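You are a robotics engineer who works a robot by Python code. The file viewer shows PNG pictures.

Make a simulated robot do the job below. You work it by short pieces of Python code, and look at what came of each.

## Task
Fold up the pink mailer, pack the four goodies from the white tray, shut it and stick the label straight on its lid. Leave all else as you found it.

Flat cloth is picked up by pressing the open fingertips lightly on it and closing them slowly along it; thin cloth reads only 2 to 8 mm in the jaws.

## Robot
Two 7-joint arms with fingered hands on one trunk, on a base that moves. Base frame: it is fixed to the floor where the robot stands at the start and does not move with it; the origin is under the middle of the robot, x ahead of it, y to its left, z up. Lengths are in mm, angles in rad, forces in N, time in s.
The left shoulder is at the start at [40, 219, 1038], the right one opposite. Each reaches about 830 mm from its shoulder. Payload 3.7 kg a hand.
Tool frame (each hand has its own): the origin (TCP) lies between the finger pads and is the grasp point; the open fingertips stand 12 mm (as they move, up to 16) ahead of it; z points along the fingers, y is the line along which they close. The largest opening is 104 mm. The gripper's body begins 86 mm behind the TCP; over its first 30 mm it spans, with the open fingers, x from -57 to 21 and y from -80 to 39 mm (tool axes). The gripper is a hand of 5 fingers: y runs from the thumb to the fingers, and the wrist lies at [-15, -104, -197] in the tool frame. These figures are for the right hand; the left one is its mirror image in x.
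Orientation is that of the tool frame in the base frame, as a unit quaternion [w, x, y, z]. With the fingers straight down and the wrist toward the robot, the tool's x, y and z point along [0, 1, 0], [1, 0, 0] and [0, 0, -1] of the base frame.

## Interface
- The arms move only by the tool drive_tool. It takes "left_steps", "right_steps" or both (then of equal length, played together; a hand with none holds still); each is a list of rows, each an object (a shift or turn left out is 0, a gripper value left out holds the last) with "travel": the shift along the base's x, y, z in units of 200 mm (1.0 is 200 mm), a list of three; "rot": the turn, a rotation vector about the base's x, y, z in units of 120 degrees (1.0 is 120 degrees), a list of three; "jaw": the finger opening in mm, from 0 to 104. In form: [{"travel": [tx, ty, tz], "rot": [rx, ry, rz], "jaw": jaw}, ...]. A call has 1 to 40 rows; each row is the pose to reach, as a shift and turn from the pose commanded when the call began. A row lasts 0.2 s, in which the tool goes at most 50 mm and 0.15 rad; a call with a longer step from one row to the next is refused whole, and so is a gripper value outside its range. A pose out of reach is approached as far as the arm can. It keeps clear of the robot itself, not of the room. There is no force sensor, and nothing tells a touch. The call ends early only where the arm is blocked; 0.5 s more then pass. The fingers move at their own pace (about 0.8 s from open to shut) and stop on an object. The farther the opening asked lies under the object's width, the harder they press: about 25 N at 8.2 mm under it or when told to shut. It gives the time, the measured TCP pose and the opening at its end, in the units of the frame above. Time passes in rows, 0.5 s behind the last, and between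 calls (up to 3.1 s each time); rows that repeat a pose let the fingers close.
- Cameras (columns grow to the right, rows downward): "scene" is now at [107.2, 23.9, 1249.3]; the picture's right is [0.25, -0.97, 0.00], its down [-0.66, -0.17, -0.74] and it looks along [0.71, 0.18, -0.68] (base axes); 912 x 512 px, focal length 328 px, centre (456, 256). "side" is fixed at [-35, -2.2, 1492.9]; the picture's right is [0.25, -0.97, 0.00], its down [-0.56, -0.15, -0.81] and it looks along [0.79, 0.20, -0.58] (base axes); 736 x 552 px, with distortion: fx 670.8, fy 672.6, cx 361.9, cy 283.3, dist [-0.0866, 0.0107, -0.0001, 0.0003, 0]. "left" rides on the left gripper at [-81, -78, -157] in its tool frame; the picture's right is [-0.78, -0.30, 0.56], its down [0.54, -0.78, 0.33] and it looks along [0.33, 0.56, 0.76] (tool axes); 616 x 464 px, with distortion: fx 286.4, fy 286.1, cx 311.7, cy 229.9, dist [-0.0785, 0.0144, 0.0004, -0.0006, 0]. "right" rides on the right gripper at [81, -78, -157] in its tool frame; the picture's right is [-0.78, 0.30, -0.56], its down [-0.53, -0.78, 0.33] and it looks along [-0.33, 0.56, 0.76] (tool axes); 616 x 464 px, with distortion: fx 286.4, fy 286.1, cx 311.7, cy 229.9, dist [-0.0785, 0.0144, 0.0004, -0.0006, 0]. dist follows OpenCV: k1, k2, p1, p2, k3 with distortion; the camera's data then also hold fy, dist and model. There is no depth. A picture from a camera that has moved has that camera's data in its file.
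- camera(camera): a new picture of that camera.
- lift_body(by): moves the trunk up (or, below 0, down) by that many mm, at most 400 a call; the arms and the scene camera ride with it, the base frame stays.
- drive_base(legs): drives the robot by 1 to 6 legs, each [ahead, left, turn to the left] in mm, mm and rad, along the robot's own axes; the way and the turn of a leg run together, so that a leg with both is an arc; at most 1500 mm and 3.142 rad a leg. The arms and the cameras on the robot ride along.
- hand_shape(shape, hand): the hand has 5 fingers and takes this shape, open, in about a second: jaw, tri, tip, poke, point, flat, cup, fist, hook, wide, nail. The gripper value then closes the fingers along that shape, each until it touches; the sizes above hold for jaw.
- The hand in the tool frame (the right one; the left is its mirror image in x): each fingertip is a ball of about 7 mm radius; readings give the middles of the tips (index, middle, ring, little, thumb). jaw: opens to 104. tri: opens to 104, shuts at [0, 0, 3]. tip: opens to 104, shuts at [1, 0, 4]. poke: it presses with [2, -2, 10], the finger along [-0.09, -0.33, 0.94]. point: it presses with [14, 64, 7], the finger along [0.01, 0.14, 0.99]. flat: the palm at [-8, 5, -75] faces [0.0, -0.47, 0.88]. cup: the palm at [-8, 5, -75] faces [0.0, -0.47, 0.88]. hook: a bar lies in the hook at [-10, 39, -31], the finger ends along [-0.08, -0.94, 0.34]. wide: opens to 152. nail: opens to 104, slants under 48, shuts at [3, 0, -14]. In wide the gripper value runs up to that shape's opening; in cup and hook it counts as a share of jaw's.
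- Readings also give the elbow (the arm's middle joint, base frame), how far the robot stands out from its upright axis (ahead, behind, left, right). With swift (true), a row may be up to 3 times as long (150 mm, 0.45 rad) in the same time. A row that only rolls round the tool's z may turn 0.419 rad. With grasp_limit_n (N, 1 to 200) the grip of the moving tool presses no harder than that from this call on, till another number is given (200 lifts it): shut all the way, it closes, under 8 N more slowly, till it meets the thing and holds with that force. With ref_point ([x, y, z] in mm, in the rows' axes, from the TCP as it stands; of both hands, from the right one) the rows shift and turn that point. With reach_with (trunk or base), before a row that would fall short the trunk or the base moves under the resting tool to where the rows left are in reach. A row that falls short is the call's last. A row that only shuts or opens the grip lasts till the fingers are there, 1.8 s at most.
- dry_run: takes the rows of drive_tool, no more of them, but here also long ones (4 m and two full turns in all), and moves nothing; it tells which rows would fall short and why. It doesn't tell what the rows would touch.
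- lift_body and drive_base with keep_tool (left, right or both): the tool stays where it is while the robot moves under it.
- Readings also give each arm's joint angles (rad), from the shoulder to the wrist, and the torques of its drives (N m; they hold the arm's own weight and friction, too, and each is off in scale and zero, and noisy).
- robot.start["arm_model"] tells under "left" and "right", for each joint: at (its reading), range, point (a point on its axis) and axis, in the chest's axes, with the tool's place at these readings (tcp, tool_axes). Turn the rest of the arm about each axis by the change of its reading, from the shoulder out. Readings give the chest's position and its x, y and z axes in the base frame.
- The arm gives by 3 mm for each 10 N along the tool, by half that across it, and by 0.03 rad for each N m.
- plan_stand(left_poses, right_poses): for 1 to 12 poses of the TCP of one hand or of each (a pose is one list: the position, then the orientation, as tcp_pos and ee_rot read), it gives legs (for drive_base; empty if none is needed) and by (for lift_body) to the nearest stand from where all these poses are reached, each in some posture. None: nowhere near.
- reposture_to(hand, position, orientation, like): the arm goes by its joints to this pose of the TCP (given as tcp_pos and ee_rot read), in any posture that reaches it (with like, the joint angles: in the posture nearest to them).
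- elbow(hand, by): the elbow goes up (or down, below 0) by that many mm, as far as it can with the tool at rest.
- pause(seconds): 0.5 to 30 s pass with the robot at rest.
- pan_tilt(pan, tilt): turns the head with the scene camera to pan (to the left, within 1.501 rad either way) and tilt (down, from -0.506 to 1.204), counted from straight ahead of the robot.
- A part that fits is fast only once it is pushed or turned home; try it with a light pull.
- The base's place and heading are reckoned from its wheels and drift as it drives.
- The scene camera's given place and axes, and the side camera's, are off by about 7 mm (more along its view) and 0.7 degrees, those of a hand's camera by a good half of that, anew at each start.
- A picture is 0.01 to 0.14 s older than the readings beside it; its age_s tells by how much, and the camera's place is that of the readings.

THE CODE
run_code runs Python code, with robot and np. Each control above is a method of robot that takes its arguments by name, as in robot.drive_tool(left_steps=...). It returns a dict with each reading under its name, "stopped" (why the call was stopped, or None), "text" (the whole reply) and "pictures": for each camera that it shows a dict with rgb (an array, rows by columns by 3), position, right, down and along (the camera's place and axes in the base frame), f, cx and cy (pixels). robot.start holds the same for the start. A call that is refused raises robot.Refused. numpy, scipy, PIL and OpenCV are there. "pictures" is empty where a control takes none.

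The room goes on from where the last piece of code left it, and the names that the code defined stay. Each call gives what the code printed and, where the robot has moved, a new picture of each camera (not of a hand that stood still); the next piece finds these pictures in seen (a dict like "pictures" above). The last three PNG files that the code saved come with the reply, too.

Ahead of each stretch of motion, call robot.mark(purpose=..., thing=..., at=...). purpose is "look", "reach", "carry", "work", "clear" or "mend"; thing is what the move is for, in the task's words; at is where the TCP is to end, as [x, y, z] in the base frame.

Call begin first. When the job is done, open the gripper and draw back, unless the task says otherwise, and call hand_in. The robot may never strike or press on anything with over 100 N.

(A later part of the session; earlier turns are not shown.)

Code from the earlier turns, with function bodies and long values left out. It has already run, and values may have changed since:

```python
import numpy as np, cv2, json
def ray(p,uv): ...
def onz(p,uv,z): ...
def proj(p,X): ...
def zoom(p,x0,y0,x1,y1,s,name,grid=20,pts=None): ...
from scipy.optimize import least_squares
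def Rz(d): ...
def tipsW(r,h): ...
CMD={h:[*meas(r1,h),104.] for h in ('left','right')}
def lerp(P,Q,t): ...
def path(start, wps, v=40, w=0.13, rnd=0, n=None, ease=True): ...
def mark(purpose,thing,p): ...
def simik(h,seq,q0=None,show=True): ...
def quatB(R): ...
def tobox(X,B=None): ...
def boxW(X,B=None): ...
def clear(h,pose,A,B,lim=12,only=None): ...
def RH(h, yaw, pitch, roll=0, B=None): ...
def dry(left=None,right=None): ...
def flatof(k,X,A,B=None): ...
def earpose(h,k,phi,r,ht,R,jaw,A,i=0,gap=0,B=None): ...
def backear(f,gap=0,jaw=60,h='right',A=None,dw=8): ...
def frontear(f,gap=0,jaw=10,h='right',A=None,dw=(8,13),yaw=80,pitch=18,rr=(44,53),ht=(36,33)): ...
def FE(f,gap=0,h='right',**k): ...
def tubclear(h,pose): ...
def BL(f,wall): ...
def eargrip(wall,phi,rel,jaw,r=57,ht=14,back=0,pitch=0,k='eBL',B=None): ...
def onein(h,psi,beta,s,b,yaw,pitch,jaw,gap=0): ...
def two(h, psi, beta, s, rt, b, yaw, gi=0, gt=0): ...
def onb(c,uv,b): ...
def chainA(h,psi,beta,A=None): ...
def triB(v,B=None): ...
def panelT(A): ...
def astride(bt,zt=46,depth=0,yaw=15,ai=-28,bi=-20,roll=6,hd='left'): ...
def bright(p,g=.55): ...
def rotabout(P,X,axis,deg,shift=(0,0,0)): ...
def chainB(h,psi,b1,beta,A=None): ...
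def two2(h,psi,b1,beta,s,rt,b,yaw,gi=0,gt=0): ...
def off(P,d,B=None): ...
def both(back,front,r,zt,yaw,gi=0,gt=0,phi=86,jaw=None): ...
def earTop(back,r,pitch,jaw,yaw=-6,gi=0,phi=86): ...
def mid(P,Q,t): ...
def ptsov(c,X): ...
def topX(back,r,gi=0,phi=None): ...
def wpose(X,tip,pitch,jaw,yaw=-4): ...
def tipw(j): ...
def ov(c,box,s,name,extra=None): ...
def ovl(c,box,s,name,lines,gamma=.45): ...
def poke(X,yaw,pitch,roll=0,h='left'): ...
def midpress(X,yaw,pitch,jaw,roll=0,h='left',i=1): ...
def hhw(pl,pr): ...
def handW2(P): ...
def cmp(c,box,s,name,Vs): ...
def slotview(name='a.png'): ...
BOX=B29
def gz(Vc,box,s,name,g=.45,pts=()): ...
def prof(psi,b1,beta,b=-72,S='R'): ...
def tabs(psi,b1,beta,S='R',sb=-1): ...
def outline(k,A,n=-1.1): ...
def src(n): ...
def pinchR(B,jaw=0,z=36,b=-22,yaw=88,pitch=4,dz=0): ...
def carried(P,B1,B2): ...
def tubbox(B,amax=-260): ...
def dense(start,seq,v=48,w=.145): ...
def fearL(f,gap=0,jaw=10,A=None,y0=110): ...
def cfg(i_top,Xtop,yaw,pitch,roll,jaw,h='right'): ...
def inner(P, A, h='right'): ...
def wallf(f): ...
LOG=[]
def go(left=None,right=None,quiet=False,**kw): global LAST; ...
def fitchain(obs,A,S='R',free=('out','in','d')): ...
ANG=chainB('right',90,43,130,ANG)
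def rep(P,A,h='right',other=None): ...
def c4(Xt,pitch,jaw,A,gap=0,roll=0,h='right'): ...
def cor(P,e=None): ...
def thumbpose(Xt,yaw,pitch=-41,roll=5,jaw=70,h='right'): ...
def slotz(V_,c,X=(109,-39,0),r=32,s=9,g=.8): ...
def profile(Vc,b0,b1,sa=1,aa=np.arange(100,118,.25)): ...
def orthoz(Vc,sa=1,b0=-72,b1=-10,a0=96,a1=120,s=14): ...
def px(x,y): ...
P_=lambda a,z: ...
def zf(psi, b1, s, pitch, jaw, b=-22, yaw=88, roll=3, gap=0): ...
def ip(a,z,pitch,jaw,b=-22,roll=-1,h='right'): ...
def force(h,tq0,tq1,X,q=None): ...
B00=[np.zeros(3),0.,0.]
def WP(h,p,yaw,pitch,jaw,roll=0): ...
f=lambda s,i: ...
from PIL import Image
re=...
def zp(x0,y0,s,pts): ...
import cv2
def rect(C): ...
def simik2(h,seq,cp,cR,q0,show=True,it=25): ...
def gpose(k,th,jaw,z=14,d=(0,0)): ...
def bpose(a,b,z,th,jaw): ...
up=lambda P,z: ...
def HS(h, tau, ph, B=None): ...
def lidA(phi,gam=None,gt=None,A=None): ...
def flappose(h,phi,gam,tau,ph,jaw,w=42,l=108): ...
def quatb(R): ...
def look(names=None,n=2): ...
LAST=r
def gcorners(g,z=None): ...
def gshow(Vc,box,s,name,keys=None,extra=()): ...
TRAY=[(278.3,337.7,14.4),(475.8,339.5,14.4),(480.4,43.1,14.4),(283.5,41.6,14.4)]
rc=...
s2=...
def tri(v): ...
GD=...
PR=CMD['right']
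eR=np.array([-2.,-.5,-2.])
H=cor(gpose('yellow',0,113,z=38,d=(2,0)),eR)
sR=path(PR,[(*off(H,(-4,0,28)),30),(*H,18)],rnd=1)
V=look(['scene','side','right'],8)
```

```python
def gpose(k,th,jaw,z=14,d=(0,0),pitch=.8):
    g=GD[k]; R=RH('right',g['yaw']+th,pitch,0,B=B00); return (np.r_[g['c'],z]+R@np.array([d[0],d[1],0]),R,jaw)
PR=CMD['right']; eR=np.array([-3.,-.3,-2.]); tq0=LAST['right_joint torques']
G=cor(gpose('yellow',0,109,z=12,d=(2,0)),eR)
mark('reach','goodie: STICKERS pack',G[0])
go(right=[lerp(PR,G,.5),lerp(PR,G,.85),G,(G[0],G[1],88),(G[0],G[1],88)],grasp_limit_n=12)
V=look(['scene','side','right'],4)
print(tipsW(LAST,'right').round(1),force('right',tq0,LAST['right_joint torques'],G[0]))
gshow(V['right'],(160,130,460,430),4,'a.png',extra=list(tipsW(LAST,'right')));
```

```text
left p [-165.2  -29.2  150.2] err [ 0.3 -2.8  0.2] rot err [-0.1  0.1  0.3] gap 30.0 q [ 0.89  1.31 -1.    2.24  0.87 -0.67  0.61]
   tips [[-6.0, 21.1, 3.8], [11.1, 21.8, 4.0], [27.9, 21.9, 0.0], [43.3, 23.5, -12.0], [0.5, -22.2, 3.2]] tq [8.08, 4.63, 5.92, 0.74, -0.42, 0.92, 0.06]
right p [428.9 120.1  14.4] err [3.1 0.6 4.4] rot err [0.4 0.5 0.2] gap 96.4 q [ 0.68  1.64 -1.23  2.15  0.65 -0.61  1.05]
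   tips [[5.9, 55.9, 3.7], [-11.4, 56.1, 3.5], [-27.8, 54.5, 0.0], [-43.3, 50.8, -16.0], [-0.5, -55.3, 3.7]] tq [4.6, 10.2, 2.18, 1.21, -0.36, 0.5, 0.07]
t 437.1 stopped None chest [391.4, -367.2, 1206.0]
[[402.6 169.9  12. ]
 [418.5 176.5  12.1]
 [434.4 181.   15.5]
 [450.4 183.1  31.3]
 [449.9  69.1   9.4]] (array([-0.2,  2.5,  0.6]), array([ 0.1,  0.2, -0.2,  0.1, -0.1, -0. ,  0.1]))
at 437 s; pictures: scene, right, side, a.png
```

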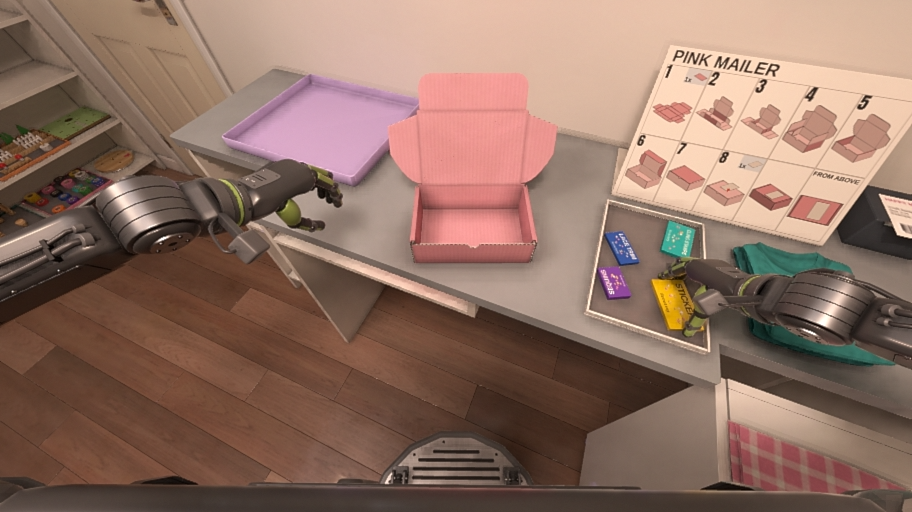

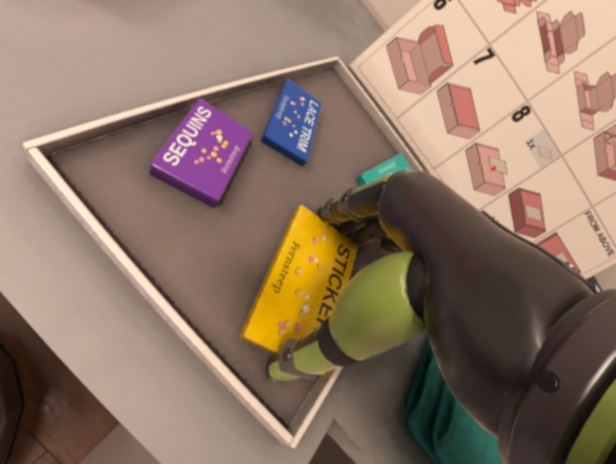

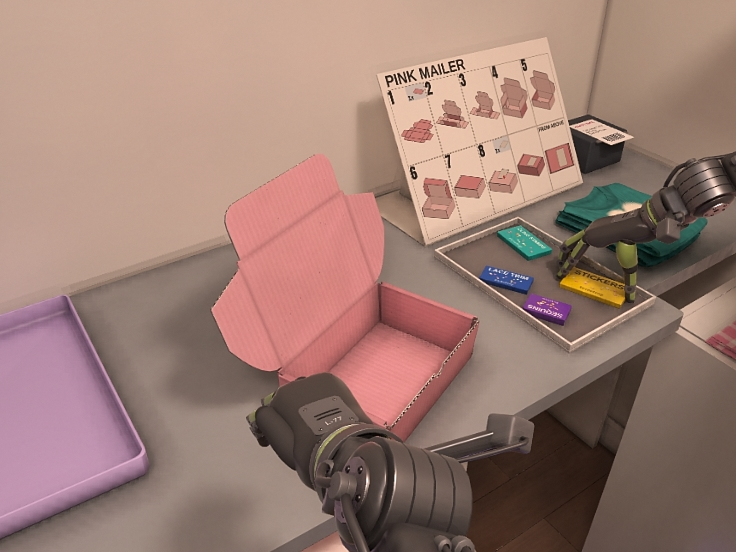

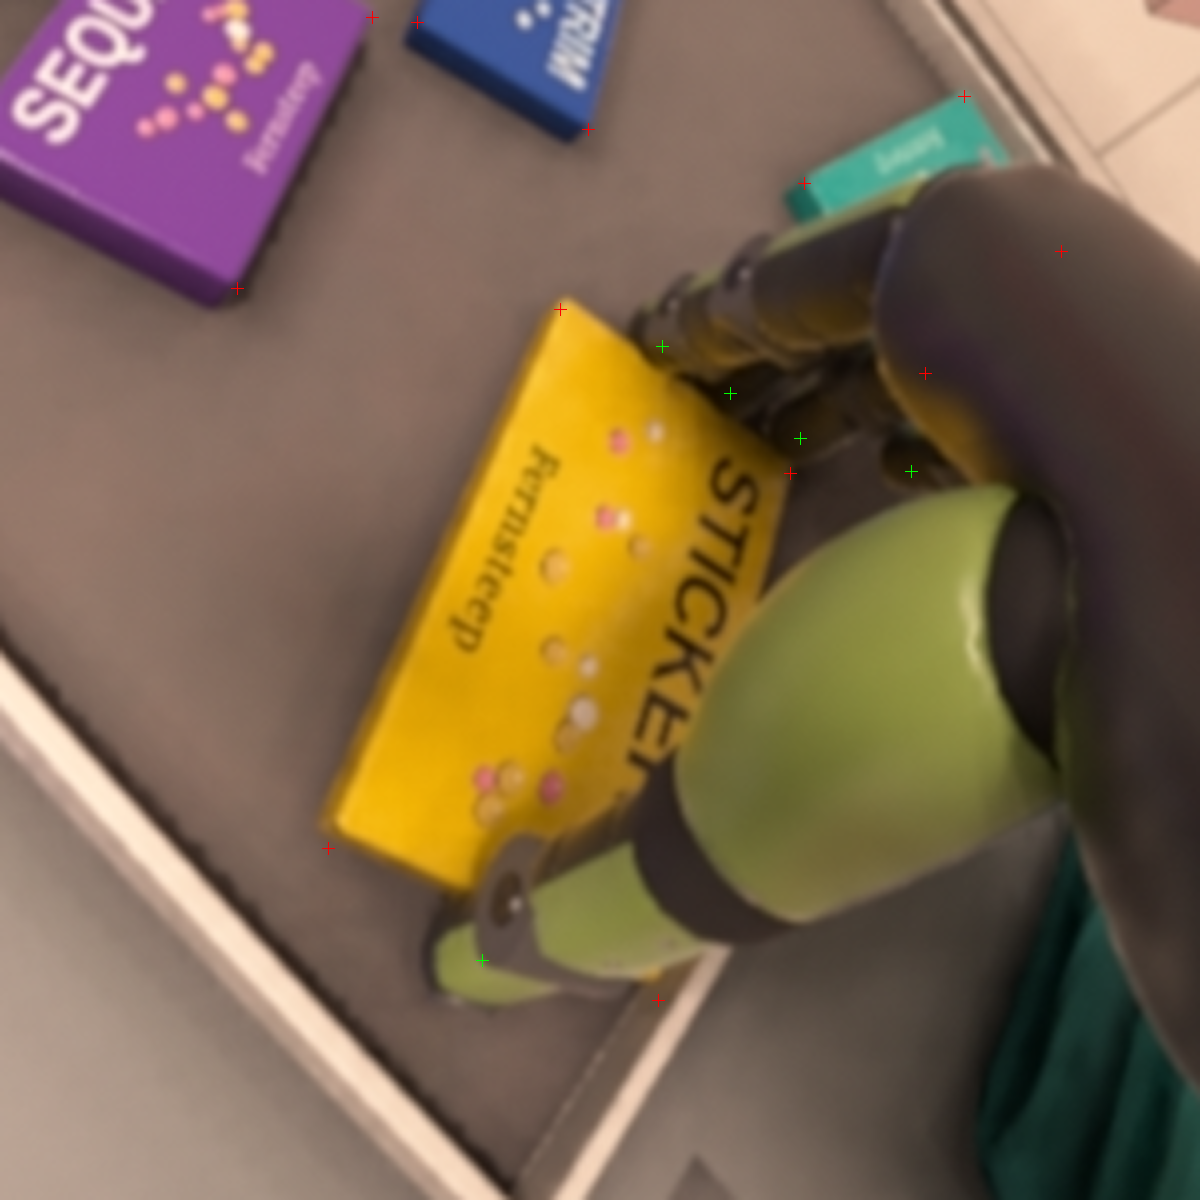

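```python
PR=CMD['right']
U=(PR[0]+[-22,0,45],PR[1],PR[2])
mark('carry','goodie: STICKERS pack',boxW((-48,0,12)).ravel())
go(right=[(PR[0]+[0,0,7],PR[1],PR[2]),(PR[0]+[-3,0,20],PR[1],PR[2]),U])
V=look(['scene','side','right'],4)
zoom(V['side'],520,210,680,330,7,'a.png',20)
```

```text
left p [-165.6  -28.7  150. ] err [-0.  -2.3  0. ] rot err [-0.1  0.1  0.3] gap 30.0 q [ 0.89  1.31 -1.    2.24  0.87 -0.67  0.61]
   tips [[-6.0, 21.1, 3.8], [11.1, 21.8, 4.0], [27.9, 21.9, 0.0], [43.3, 23.5, -12.0], [0.5, -22.2, 3.2]] tq [7.86, 4.86, 5.91, 0.49, -0.36, 0.95, 0.04]
right p [405.8 119.5  55.2] err [2.  0.  0.2] rot err [-0.   0.3  0.1] gap 91.1 q [ 0.74  1.64 -1.13  2.23  0.8  -0.76  0.97]
   tips [[6.1, 46.6, 5.8], [-11.0, 50.4, 3.8], [-27.2, 52.1, 0.2], [-42.3, 53.6, -17.2], [-0.4, -48.6, 3.9]] tq [6.85, 10.01, 3.5, 1.3, -0.77, 0.74, 0.12]
t 438.2 stopped None chest [391.5, -366.5, 1205.9]
at 438 s; pictures: scene, right, side, a.png
```

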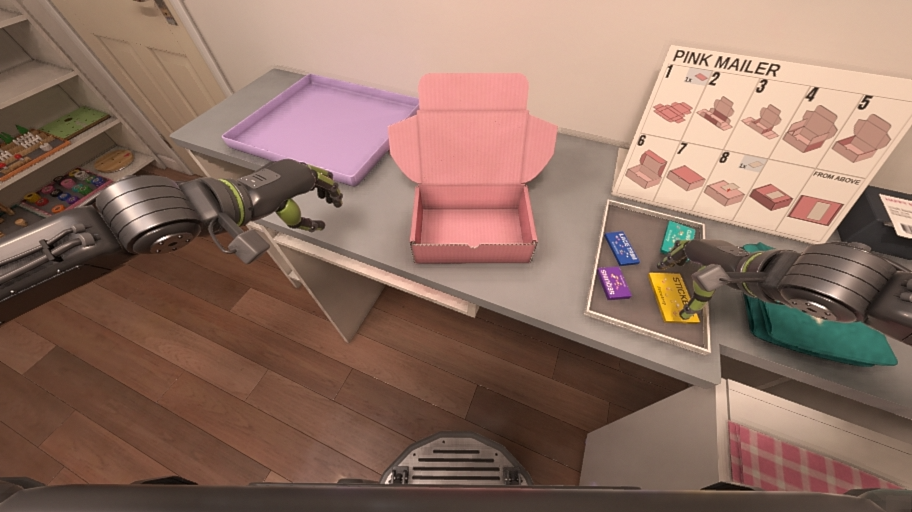

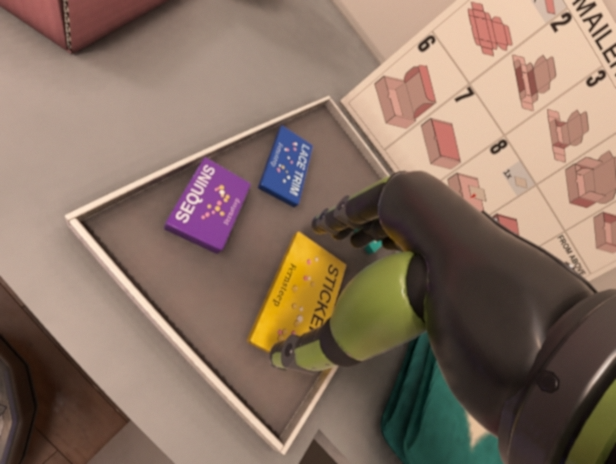

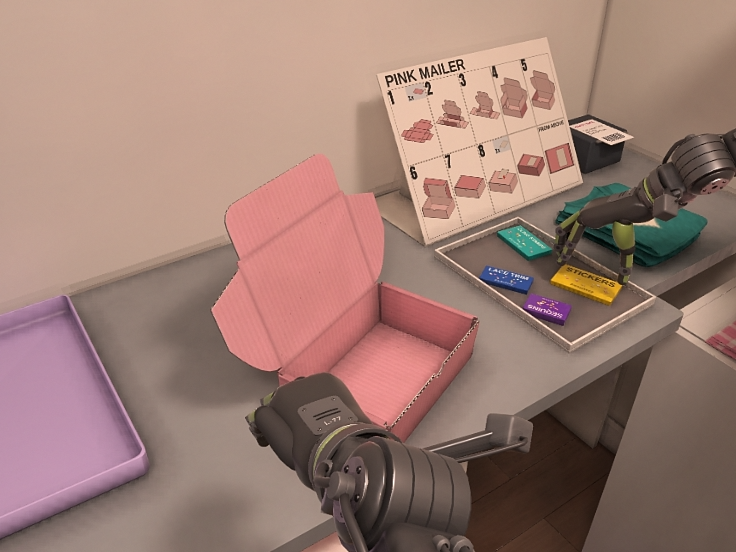

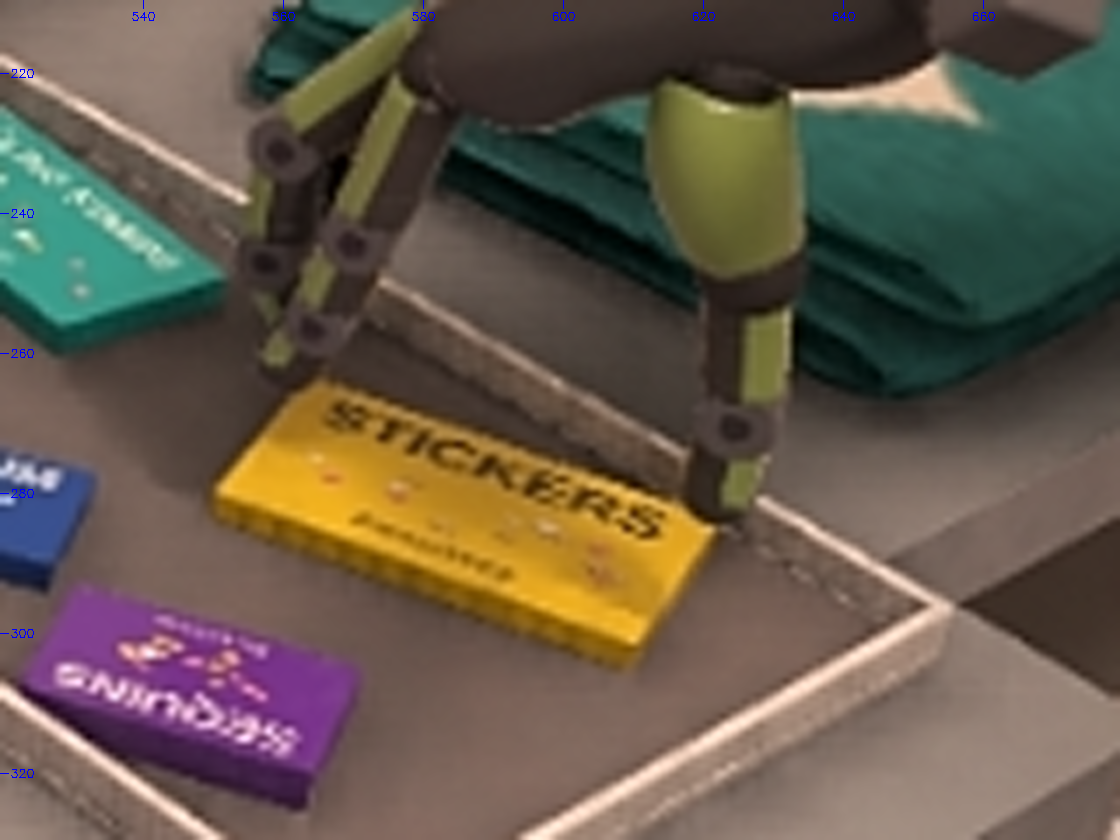

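```python
V=look(['scene','side','right'],10)
def gfit(k,cams_=('right',),rngs=(10,4,2),free_top=False,init=None):
    # fit centre and yaw of a pack to the colour edges of its outline (far edges of the top face only)
    col=dict(yellow=lambda im:im[...,0]*.5+im[...,1]*.5-im[...,2],teal=lambda im:im[...,1]-im[...,0],blue=lambda im:im[...,2]-im[...,0],purple=lambda im:(im[...,2]-im[...,1]))[k]
    g=dict(GD[k]); x=np.r_[g['c'],g['yaw']] if init is None else np.array(init,float)
    from scipy.ndimage import map_coordinates
    def mk(x): return {**g,'c':x[:2],'yaw':x[2]}
    def pts(x,cam):
        G=mk(x); C=gcorners(G); Cb=gcorners(G,G['top']-g.get('th',8.5)); P=[];Q=[]
        for i in range(4):
            j=(i+1)%4; nrm=(C[i]+C[j])/2-C.mean(0); nrm/=np.linalg.norm(nrm)
            D=Cb if (cam['position']-C[i])@nrm>0 else C
            for t in np.linspace(.12,.88,9): P.append(D[i]+(D[j]-D[i])*t);Q.append(P[-1]+nrm)
        return np.array(P),np.array(Q)
    for rng in rngs:
        E={}
        for c in cams_:
            im=col(V[c]['rgb'].astype(float)); P,Q=pts(x,V[c]); u=proj(V[c],P); t=np.repeat(u.reshape(4,9,2)[:,-1]-u.reshape(4,9,2)[:,0],9,0); nn=np.c_[-t[:,1],t[:,0]]/np.linalg.norm(t,axis=1)[:,None]; nn*=np.sign(((proj(V[c],Q)-u)*nn).sum(1))[:,None]
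            ss=np.arange(-rng-2,rng+2.01,.25); e=[]
            for i in range(len(u)):
                p=u[i]+ss[:,None]*nn[i]; f=map_coordinates(im,[p[:,1],p[:,0]],order=1); d=f[:-8]-f[8:]; m=d.argmax()
                lum=map_coordinates(V[c]['rgb'].astype(float).mean(2),[p[:,1],p[:,0]],order=1)
                if d[m]>22 and 0<m<len(d)-1 and lum[min(m+12,len(lum)-1)]>55: e.append((i,*p[m+4],*nn[i]))
            E[c]=np.array(e).reshape(-1,5)
        res=lambda x:np.concatenate([((proj(V[c],pts(x,V[c])[0][e[:,0].astype(int)])-e[:,1:3])*e[:,3:5]).sum(1) for c,e in E.items() if len(e)])
        x=least_squares(res,x,loss='soft_l1',f_scale=.5).x
    print(k,x.round(1),{c:np.bincount(e[:,0].astype(int)//9,minlength=4).tolist() for c,e in E.items()},'rms',np.median(np.abs(res(x))).round(2))
    return mk(x)
print([onz(V['right'],uv,10.5).round(1) for uv in ((297,232),(347,262),(249,339))])
g1=gfit('yellow',init=(416,124,24)); g2=gfit('yellow',('side',),init=(416,124,24),rngs=(5,3,2)); g3=gfit('yellow',('scene',),init=(416,124,24),rngs=(4,2,2))
GD['yellow']=g1
gshow(V['right'],(160,110,460,410),4,'a.png',extra=list(tipsW(LAST,'right')));
```

```text
[array([[378.8, 171.3,  10.5]]), array([[432.3, 196.2,  10.5]]), array([[412.1,  79.4,  10.5]])]
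yellow [424.4 137.4  20.3] {'right': [7, 2, 5, 9]} rms 0.68
yellow [427.3 135.9  21.5] {'side': [3, 4, 9, 8]} rms 0.25
yellow [406.5 129.8  21.5] {'scene': [7, 5, 6, 0]} rms 0.37
at 438 s; pictures: a.png
```

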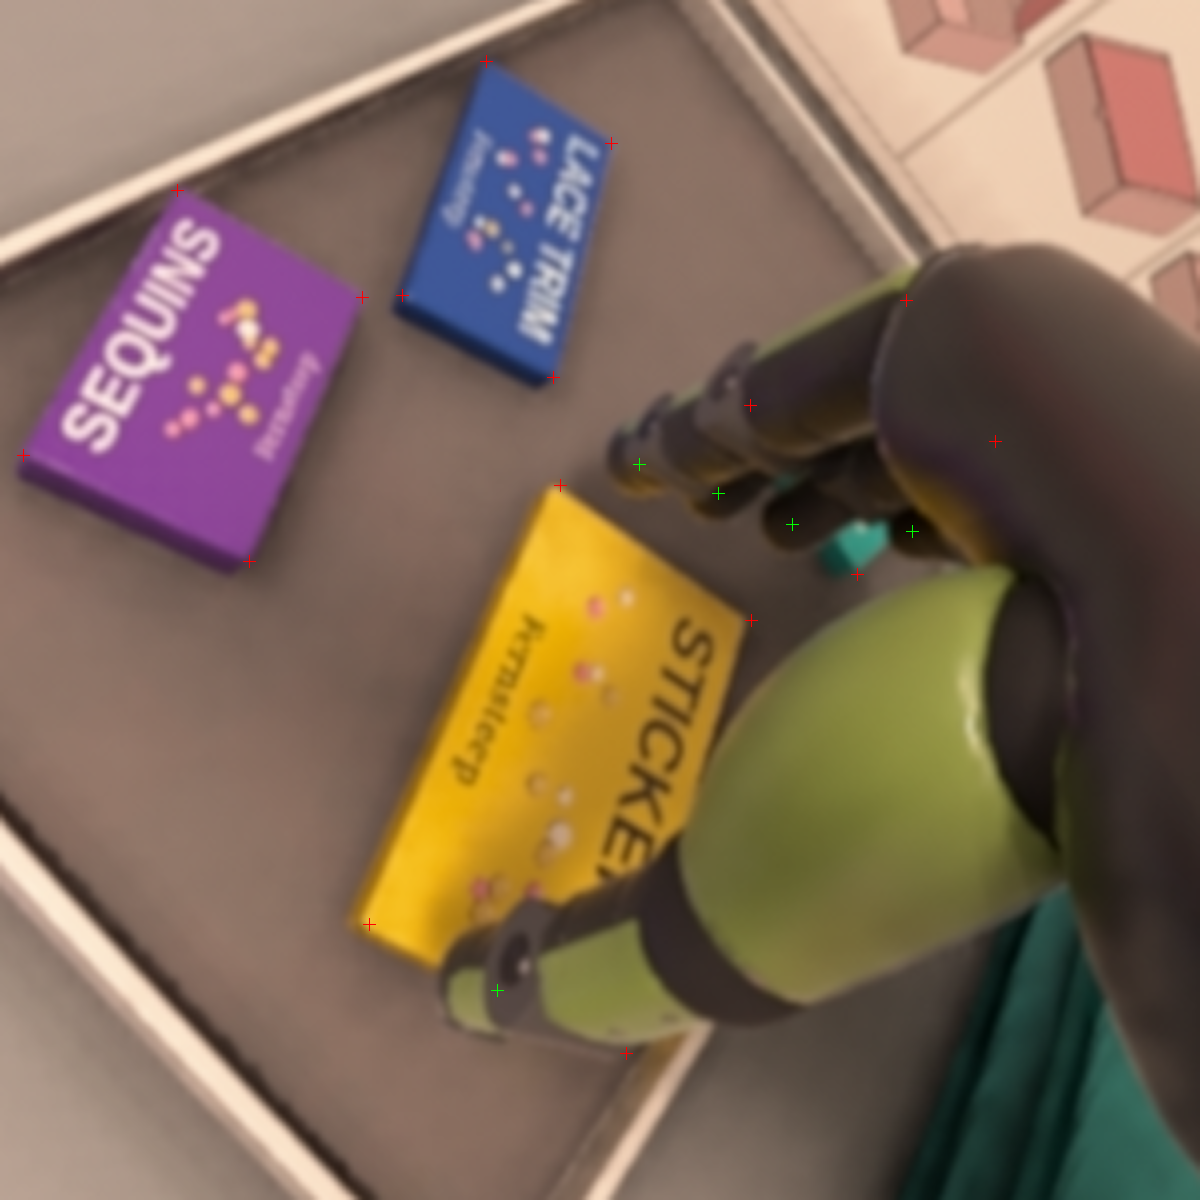

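```python
GD['yellow']['c']=np.array([423.3,137.]); GD['yellow']['yaw']=20.5
PR=CMD['right']; eR=np.array([-3.,-.3,-2.]); tq0=LAST['right_joint torques']
G=cor(gpose('yellow',0,109,z=8.5,d=(-10,0),pitch=-.7),eR)
sR=path(PR,[(*off((G[0],G[1],113),(0,0,30)),20),(*G,13)],rnd=1); print([round(p[2]) for p in sR],[round(p[0][2]) for p in sR])
mark('mend','goodie: STICKERS pack, grip it lower',G[0])
go(right=sR+[(G[0],G[1],90),(G[0],G[1],90)],grasp_limit_n=12)
V=look(['scene','side','right'],6)
print(tipsW(LAST,'right').round(1),force('right',tq0,LAST['right_joint torques'],G[0]))
zoom(V['side'],530,220,670,320,9,'b.png',20)
gshow(V['right'],(200,150,420,400),5,'a.png',extra=list(tipsW(LAST,'right')));
```

```text
[94, 105, 110, 111, 110, 109] [51, 42, 33, 23, 12, 6]
left p [-165.2  -29.1  150.2] err [ 0.4 -2.8  0.2] rot err [-0.1  0.1  0.3] gap 30.0 q [ 0.89  1.31 -1.    2.24  0.87 -0.67  0.61]
   tips [[-6.0, 21.1, 3.8], [11.1, 21.8, 4.0], [27.9, 21.9, 0.0], [43.3, 23.5, -12.0], [0.5, -22.2, 3.2]] tq [8.03, 4.9, 6.13, 0.85, -0.35, 0.85, 0.01]
right p [432.6 142.9  13.4] err [2.9 2.7 6.9] rot err [0.6 0.5 0.2] gap 94.6 q [ 0.68  1.6  -1.17  2.07  0.77 -0.64  0.94]
   tips [[6.0, 54.9, 2.7], [-11.3, 57.3, 3.0], [-28.8, 50.1, 0.2], [-43.4, 50.6, -15.5], [0.3, -54.5, 3.3]] tq [3.05, 9.86, 1.12, 1.19, 0.2, 0.13, 0.07]
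t 441.1 stopped None chest [390.0, -367.5, 1206.4]
[[407.5 192.2  10.8]
 [422.9 200.5  10.4]
 [441.8 200.   13.1]
 [455.4 205.6  28.8]
 [451.5  91.8  10. ]] (array([0.8, 4.2, 4.2]), array([-0.9,  0.3,  0.5, -0.7,  0.4,  0.1,  0. ]))
at 441 s; pictures: scene, right, side, b.png, a.png
```

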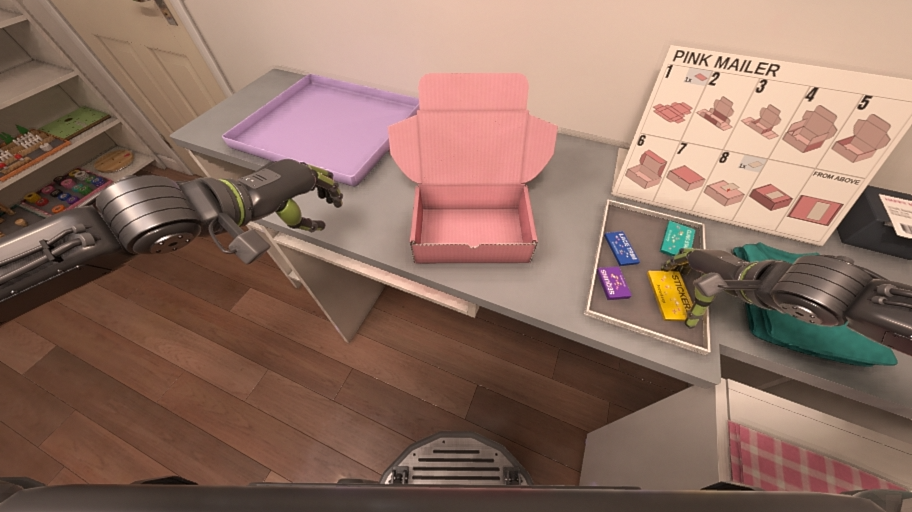

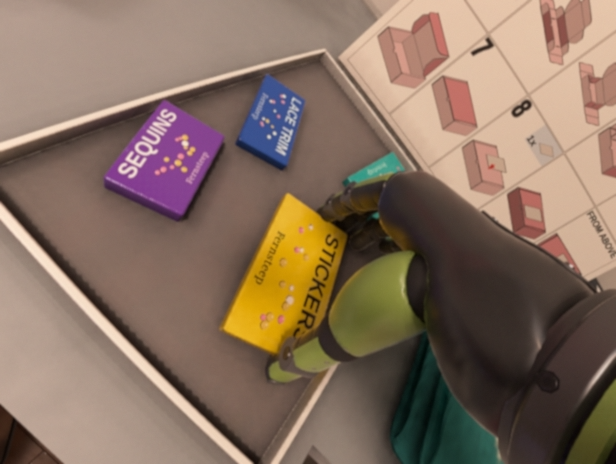

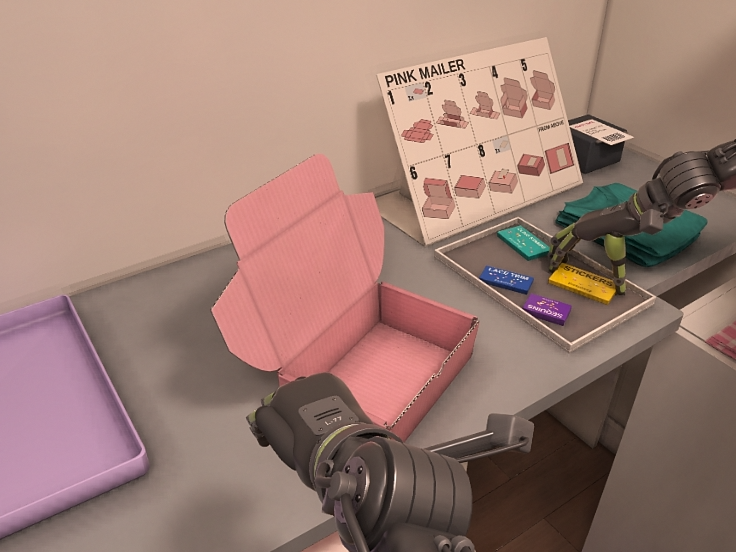

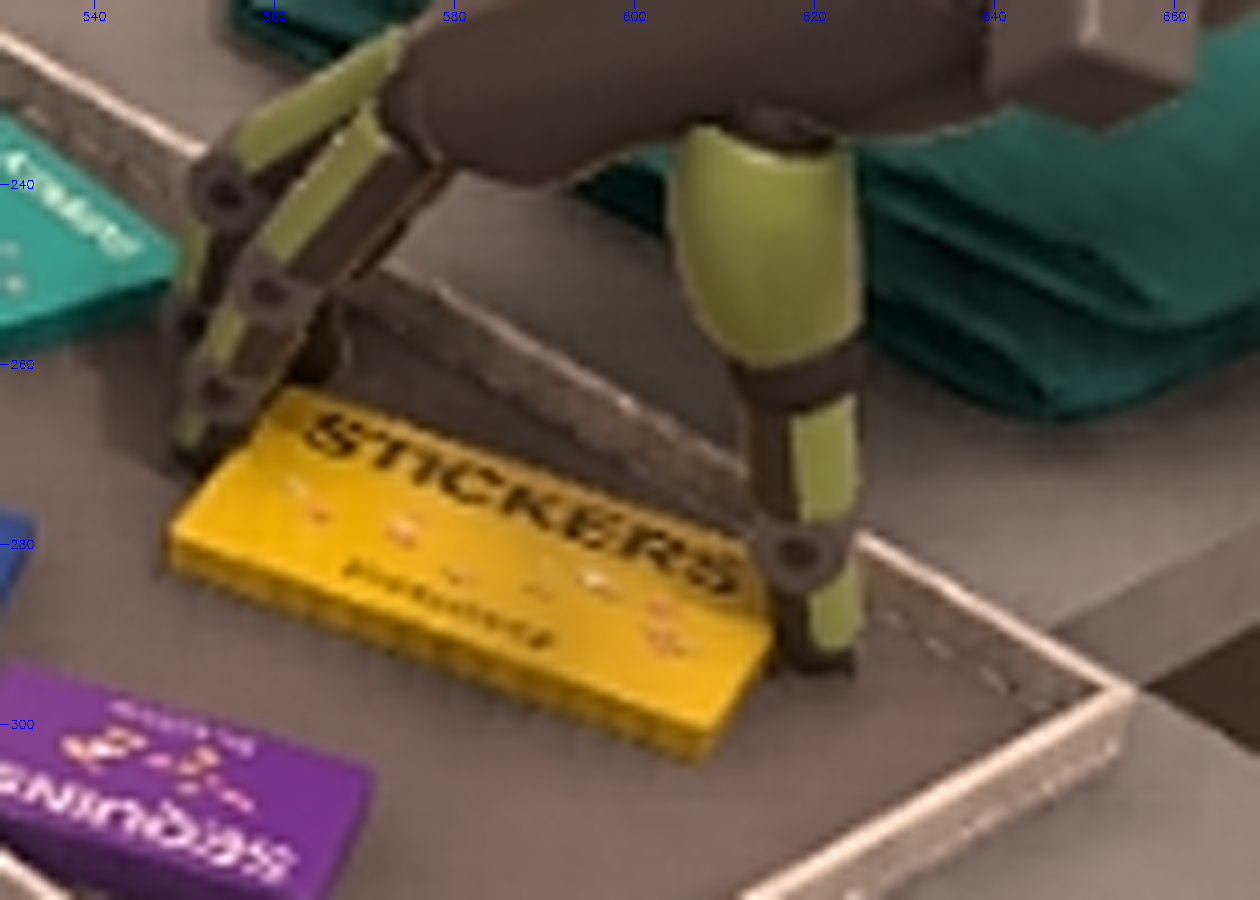

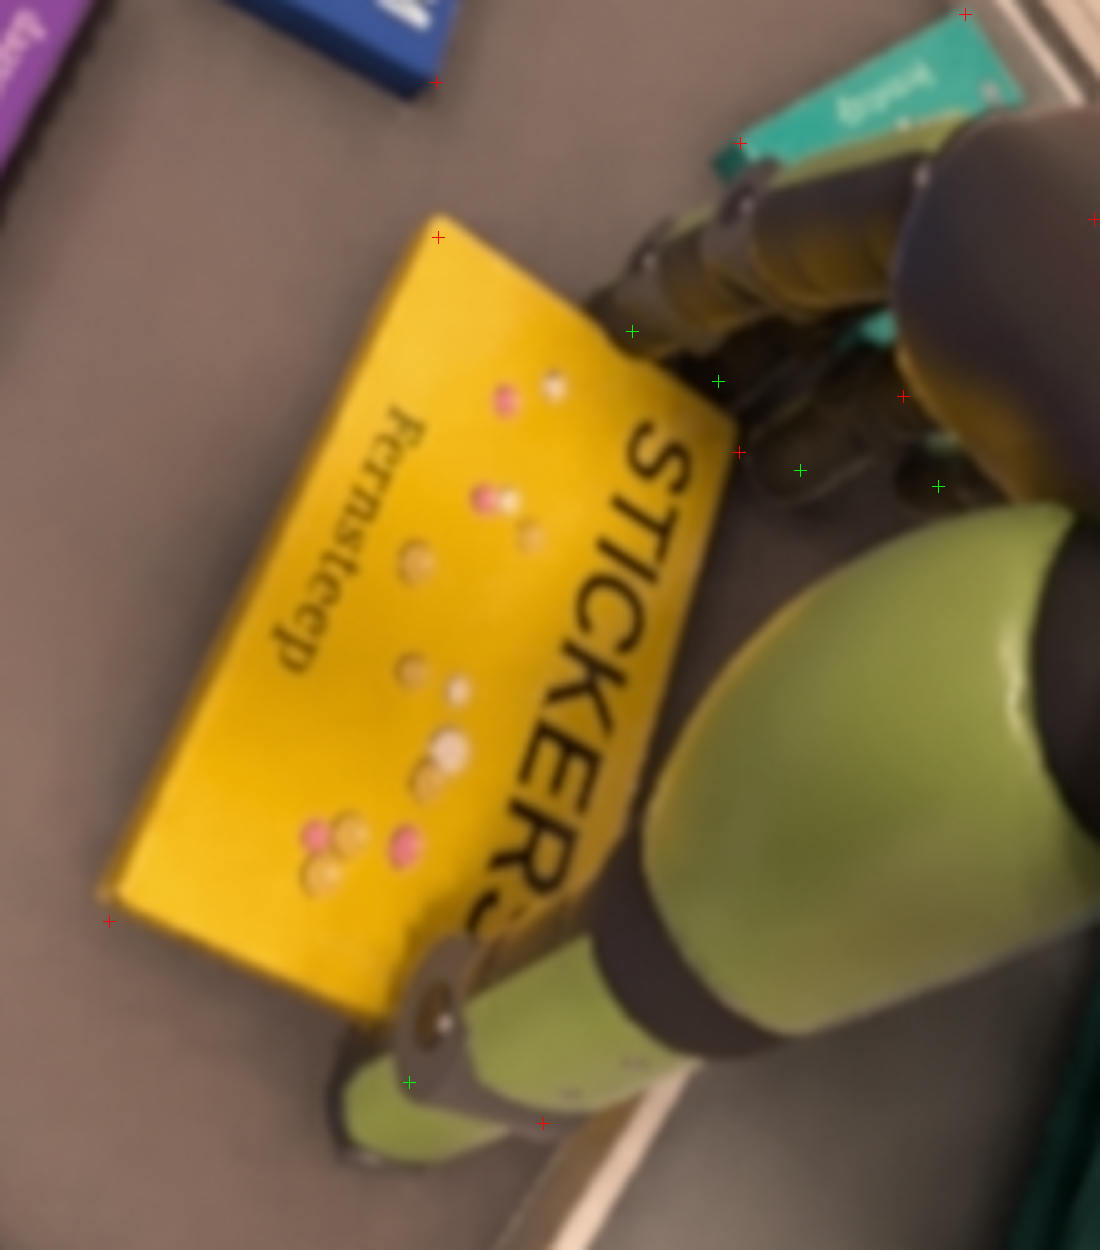

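```python
seen_=set()
for l in LOG:
    for h_ in ('left','right'):
        m=re.search(h_+r'_shape: (\w+)',l)
        if m and m.group(1) not in ('jaw','wide'):
            s=(m.group(1),re.search(h_+r'_finger_gap: ([\d.]+)',l).group(1),re.search(h_+r'_fingertips: (.*)',l).group(1))
            if s not in seen_ and len(seen_)<6: print(s)
            seen_.add(s)
GD['yellow']=gfit('yellow',init=(422.5,140,20.5),rngs=(5,3,2))
PR=CMD['right']
Gw=cor(gpose('yellow',90,68,z=9,d=(0,0),pitch=0),eR)
Pb=bpose(-35,0,12,90,56)
seq=path(PR,[up((PR[0],PR[1],104),35),up(Gw,35),Gw,up(Gw,60),up(Pb,110),Pb])
o=simik('right',seq); print(np.round([x[3] for x in o[::4]],2)); print([x[4][3].round(0).tolist() for x in o[::4]])
dry(right=seq)
```

```text
yellow [421.8 140.7  21.4] {'right': [4, 0, 6, 9]} rms 0.27
right max err 0.0 0.000 min margin 0.42 at row 0 [ 0.69  1.6  -1.14  2.09  0.83 -0.69  0.9 ] end [ 1.12  0.24 -1.17  1.04  1.57 -1.18 -0.97]
[[ 0.69  1.6  -1.14  2.09  0.83 -0.69  0.9 ]
 [ 0.67  1.61 -1.08  1.94  1.54 -0.55 -0.13]
 [ 0.7   1.51 -1.01  1.73  2.02 -0.84 -1.  ]
 [ 0.74  1.32 -0.9   1.52  2.04 -1.28 -1.45]
 [ 0.82  1.23 -0.86  1.56  1.97 -1.4  -1.37]
 [ 1.01  0.9  -0.96  1.6   1.77 -1.37 -1.  ]
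 [ 1.19  0.5  -1.09  1.38  1.65 -1.33 -0.82]
 [ 1.15  0.25 -1.16  1.08  1.58 -1.2  -0.93]]
[[683.0, -126.0, 342.0], [684.0, -127.0, 346.0], [673.0, -108.0, 321.0], [647.0, -75.0, 282.0], [628.0, -56.0, 270.0], [543.0, 3.0, 241.0], [417.0, 43.0, 246.0], [341.0, 31.0, 224.0]]
30 rows: every row is in reach
at 441 s; pictures: scene, side
```

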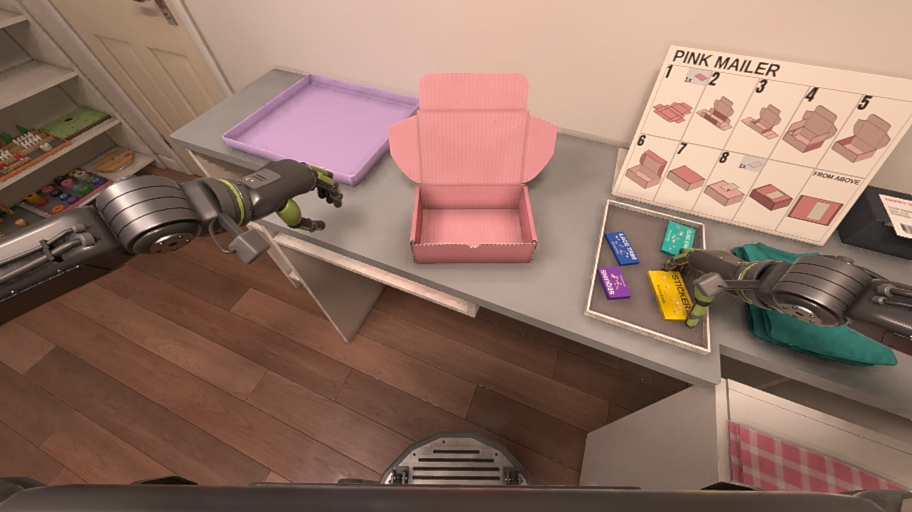

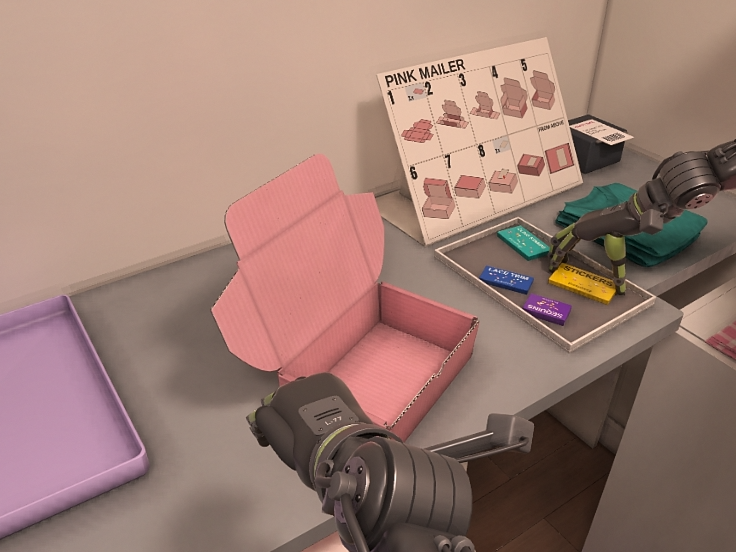

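```python
PR=CMD['right']; Va=V
mark('carry','goodie: STICKERS pack',boxW((-48,0,12)).ravel())
go(right=[(PR[0]+[0,1,7],PR[1],PR[2]),(PR[0]+[-1,2,14],PR[1],PR[2]),(PR[0]+[-4,2,24],PR[1],PR[2])])
Vb=look(['side','right'],3); Vc_=look(['side','right'],10)
Image.fromarray(np.hstack([gz(v['right'],(210,180,360,390),3,None,g=.9) for v in (Va,Vb,Vc_)])).save('a.png')
zoom(Vc_['side'],530,220,670,320,9,'b.png',20)
```

```text
left p [-164.9  -28.8  150.3] err [ 0.6 -2.4  0.3] rot err [-0.1  0.1  0.3] gap 30.0 q [ 0.89  1.31 -1.    2.24  0.87 -0.67  0.61]
   tips [[-6.0, 21.1, 3.8], [11.1, 21.8, 4.0], [27.9, 21.9, 0.0], [43.3, 23.5, -12.0], [0.5, -22.2, 3.2]] tq [7.72, 4.76, 6.0, 0.65, -0.42, 0.91, 0.01]
right p [428.3 142.4  33. ] err [2.6 0.2 2.5] rot err [-0.1  0.2  0.1] gap 93.8 q [ 0.71  1.61 -1.13  2.09  0.87 -0.7   0.87]
   tips [[6.2, 53.5, 3.3], [-10.6, 56.6, 4.5], [-28.8, 50.1, 0.2], [-42.0, 49.9, -16.1], [-0.1, -55.7, 3.3]] tq [7.71, 10.89, 3.6, 0.69, -0.44, 0.83, 0.02]
t 442.0 stopped None chest [390.5, -367.4, 1206.3]
at 442 s; pictures: scene, right, side, a.png, b.png
```

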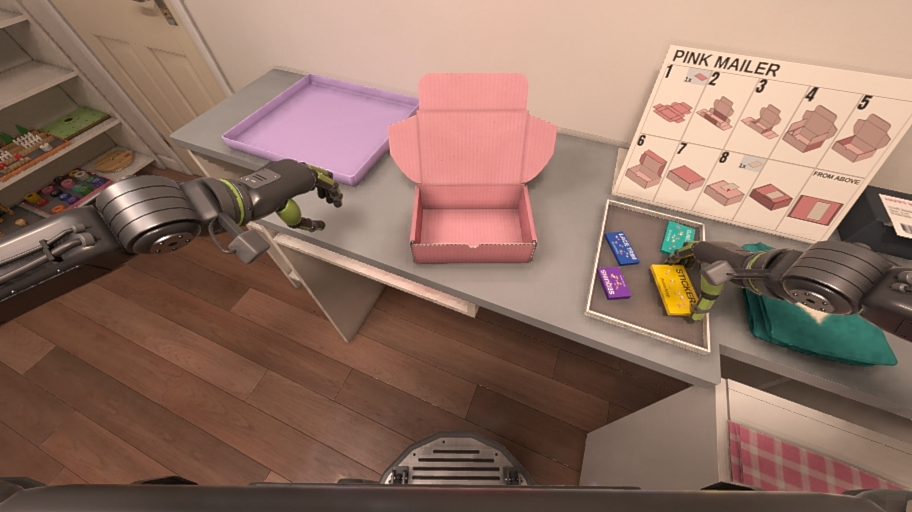

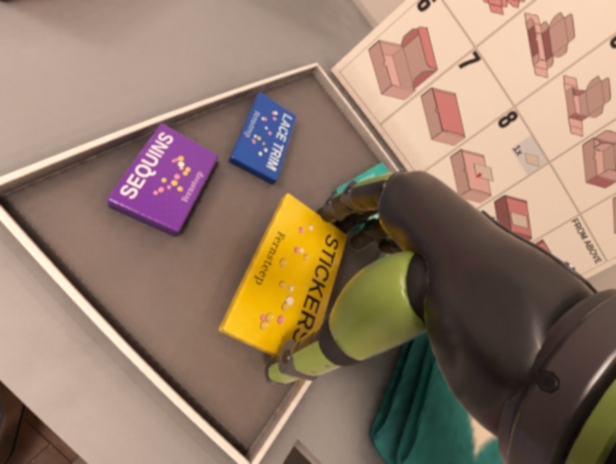

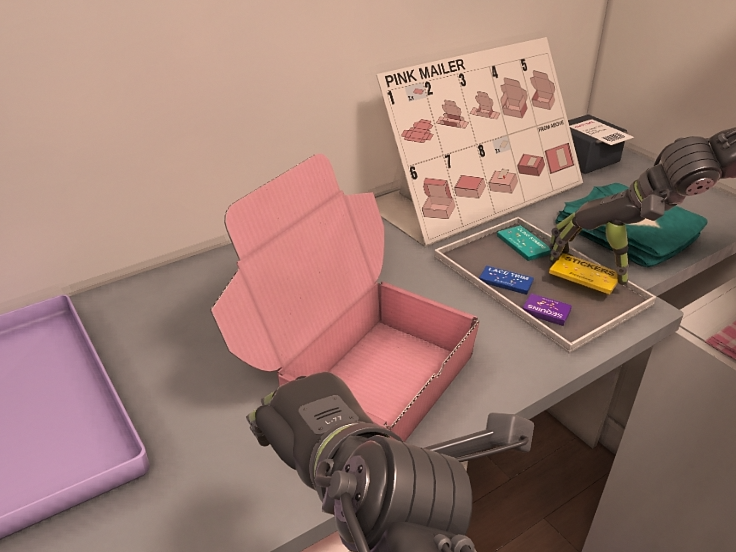

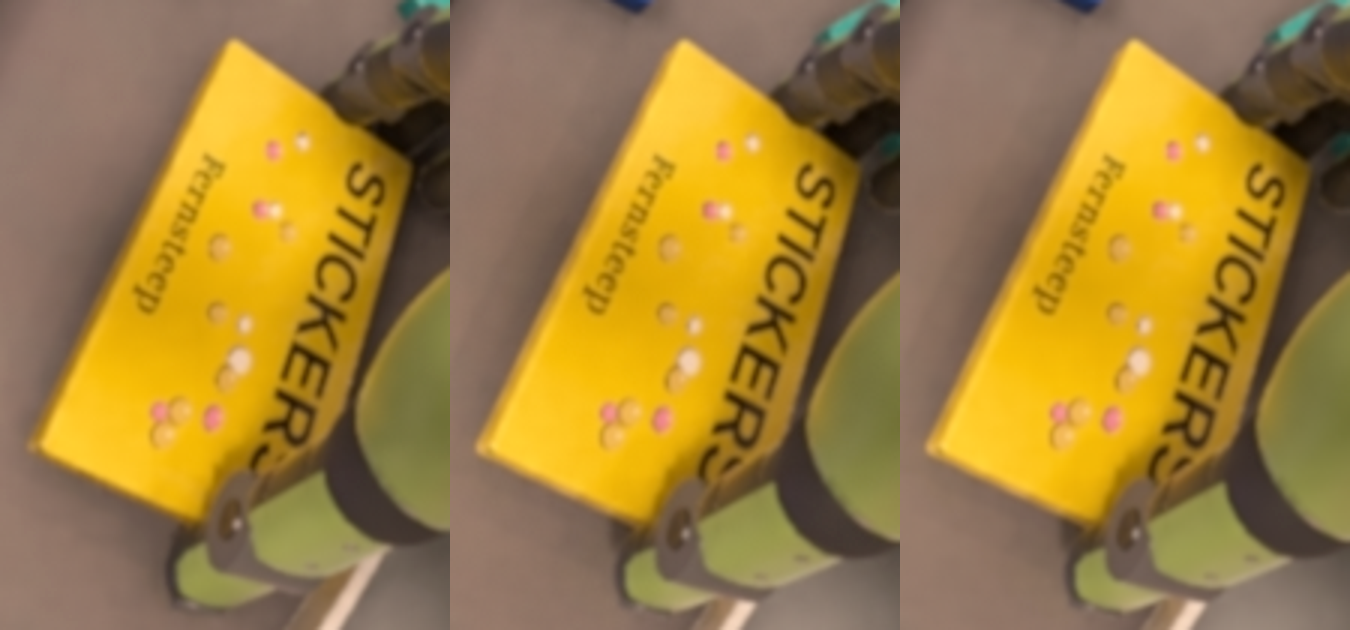

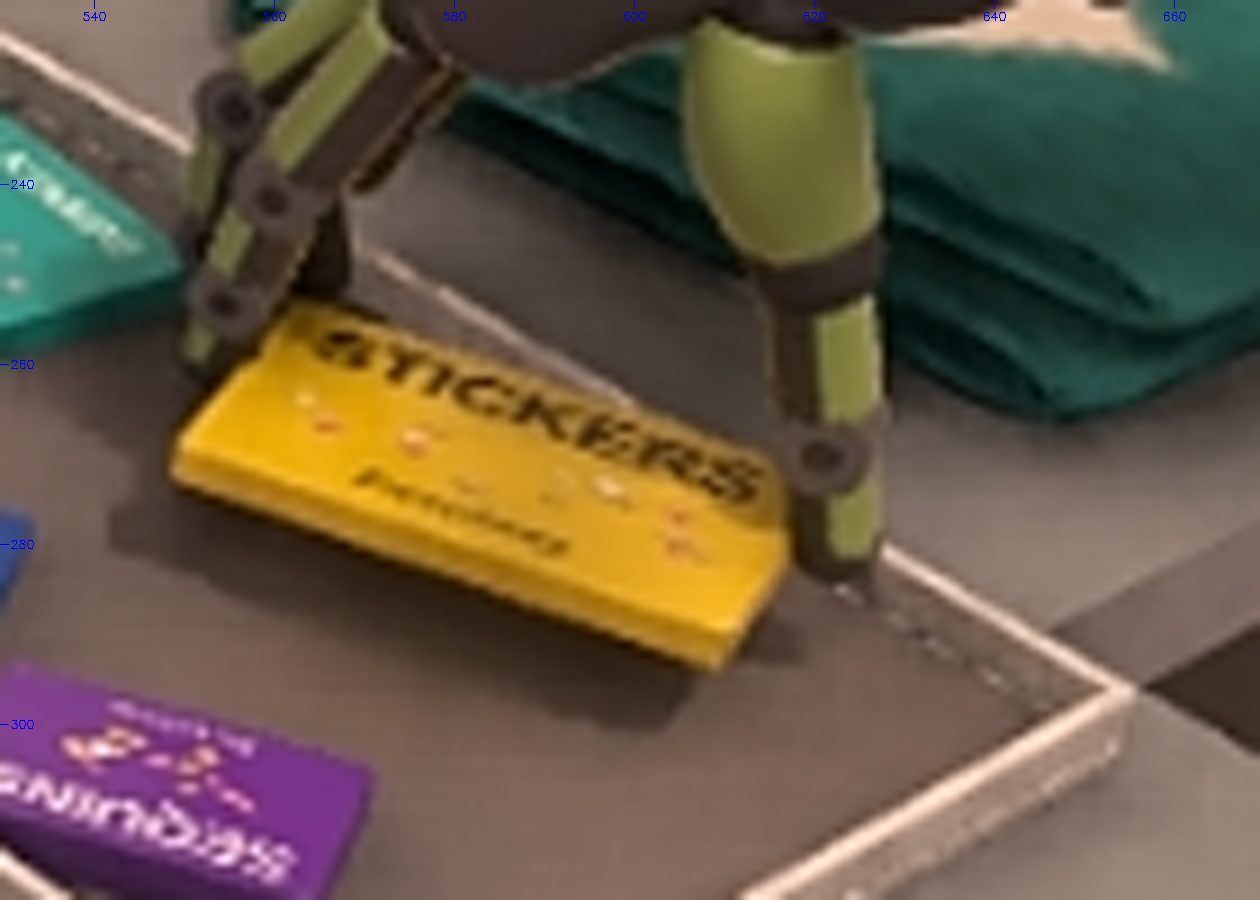

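```python
PR=CMD['right']; eR=np.array([-1.,-.3,-2.])
Pb=cor(bpose(-38,0,10.5,0,PR[2]),eR)
wp=[(np.array([380.,145,75]),PR[1],PR[2],36),(*up(off(Pb,(170,0,0)),112),44),(*up(Pb,112),40),(*up(Pb,45),28),(*Pb,12)]
sR=path(PR,wp,rnd=2); print(len(sR),[tobox(p[0]).round(0).tolist() for p in sR]); print([clear('right',p,ANG,BOX,6) for p in sR])
dry(right=sR)
mark('carry','goodie: STICKERS pack',Pb[0])
go(right=sR)
V=look(['scene','side','left','right'],4)
print(tobox(tipsW(LAST,'right')).round(1))
```

```text
19 [[359.0, -141.0, 43.0], [331.0, -126.0, 66.0], [295.0, -104.0, 79.0], [259.0, -81.0, 88.0], [222.0, -58.0, 95.0], [186.0, -38.0, 101.0], [150.0, -21.0, 106.0], [112.0, -8.0, 110.0], [73.0, -1.0, 112.0], [33.0, 0.0, 112.0], [3.0, 0.0, 109.0], [-24.0, 0.0, 101.0], [-39.0, 0.0, 80.0], [-39.0, 0.0, 62.0], [-39.0, 0.0, 50.0], [-39.0, 0.0, 38.0], [-39.0, 0.0, 26.0], [-39.0, 0.0, 14.0], [-39.0, 0.0, 8.0]]
[{}, {}, {}, {}, {}, {}, {}, {}, {}, {}, {}, {}, {}, {}, {}, {}, {}, {'base': (3.0, (6, 51, 4))}, {'base': (-3.0, (6, 51, 4)), 'back': (5.9, (-11, 60, -12))}]
19 rows: every row is in reach
left p [-166.8  -29.7  149.9] err [-1.3 -3.3 -0.1] rot err [0.  0.1 0.4] gap 30.0 q [ 0.89  1.31 -1.    2.25  0.87 -0.67  0.61]
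   tips [[-6.0, 21.1, 3.8], [11.1, 21.8, 4.0], [27.9, 21.9, 0.0], [43.3, 23.5, -12.0], [0.5, -22.2, 3.2]] tq [8.16, 4.0, 5.88, 0.41, -0.4, 0.86, -0.01]
right p [ -8.2 120.1  12.6] err [1.  1.1 4.1] rot err [0.3 0.2 0.2] gap 93.0 q [ 1.05  0.24 -1.31  1.54  0.46 -1.42  1.22]
   tips [[5.7, 53.7, 2.9], [-10.7, 54.7, 3.2], [-28.8, 50.1, 0.2], [-42.0, 49.9, -16.1], [0.8, -57.2, 2.0]] tq [16.81, -0.76, 2.85, 2.37, -0.86, 0.53, 0.06]
t 446.2 stopped None chest [389.0, -365.3, 1205.4]
[[-43.6  54.4  10. ]
 [-27.2  55.5   9.7]
 [ -9.1  50.9  12.7]
 [  4.1  50.7  29. ]
 [-38.3 -56.5  10.3]]
at 446 s; pictures: scene, right, side
```

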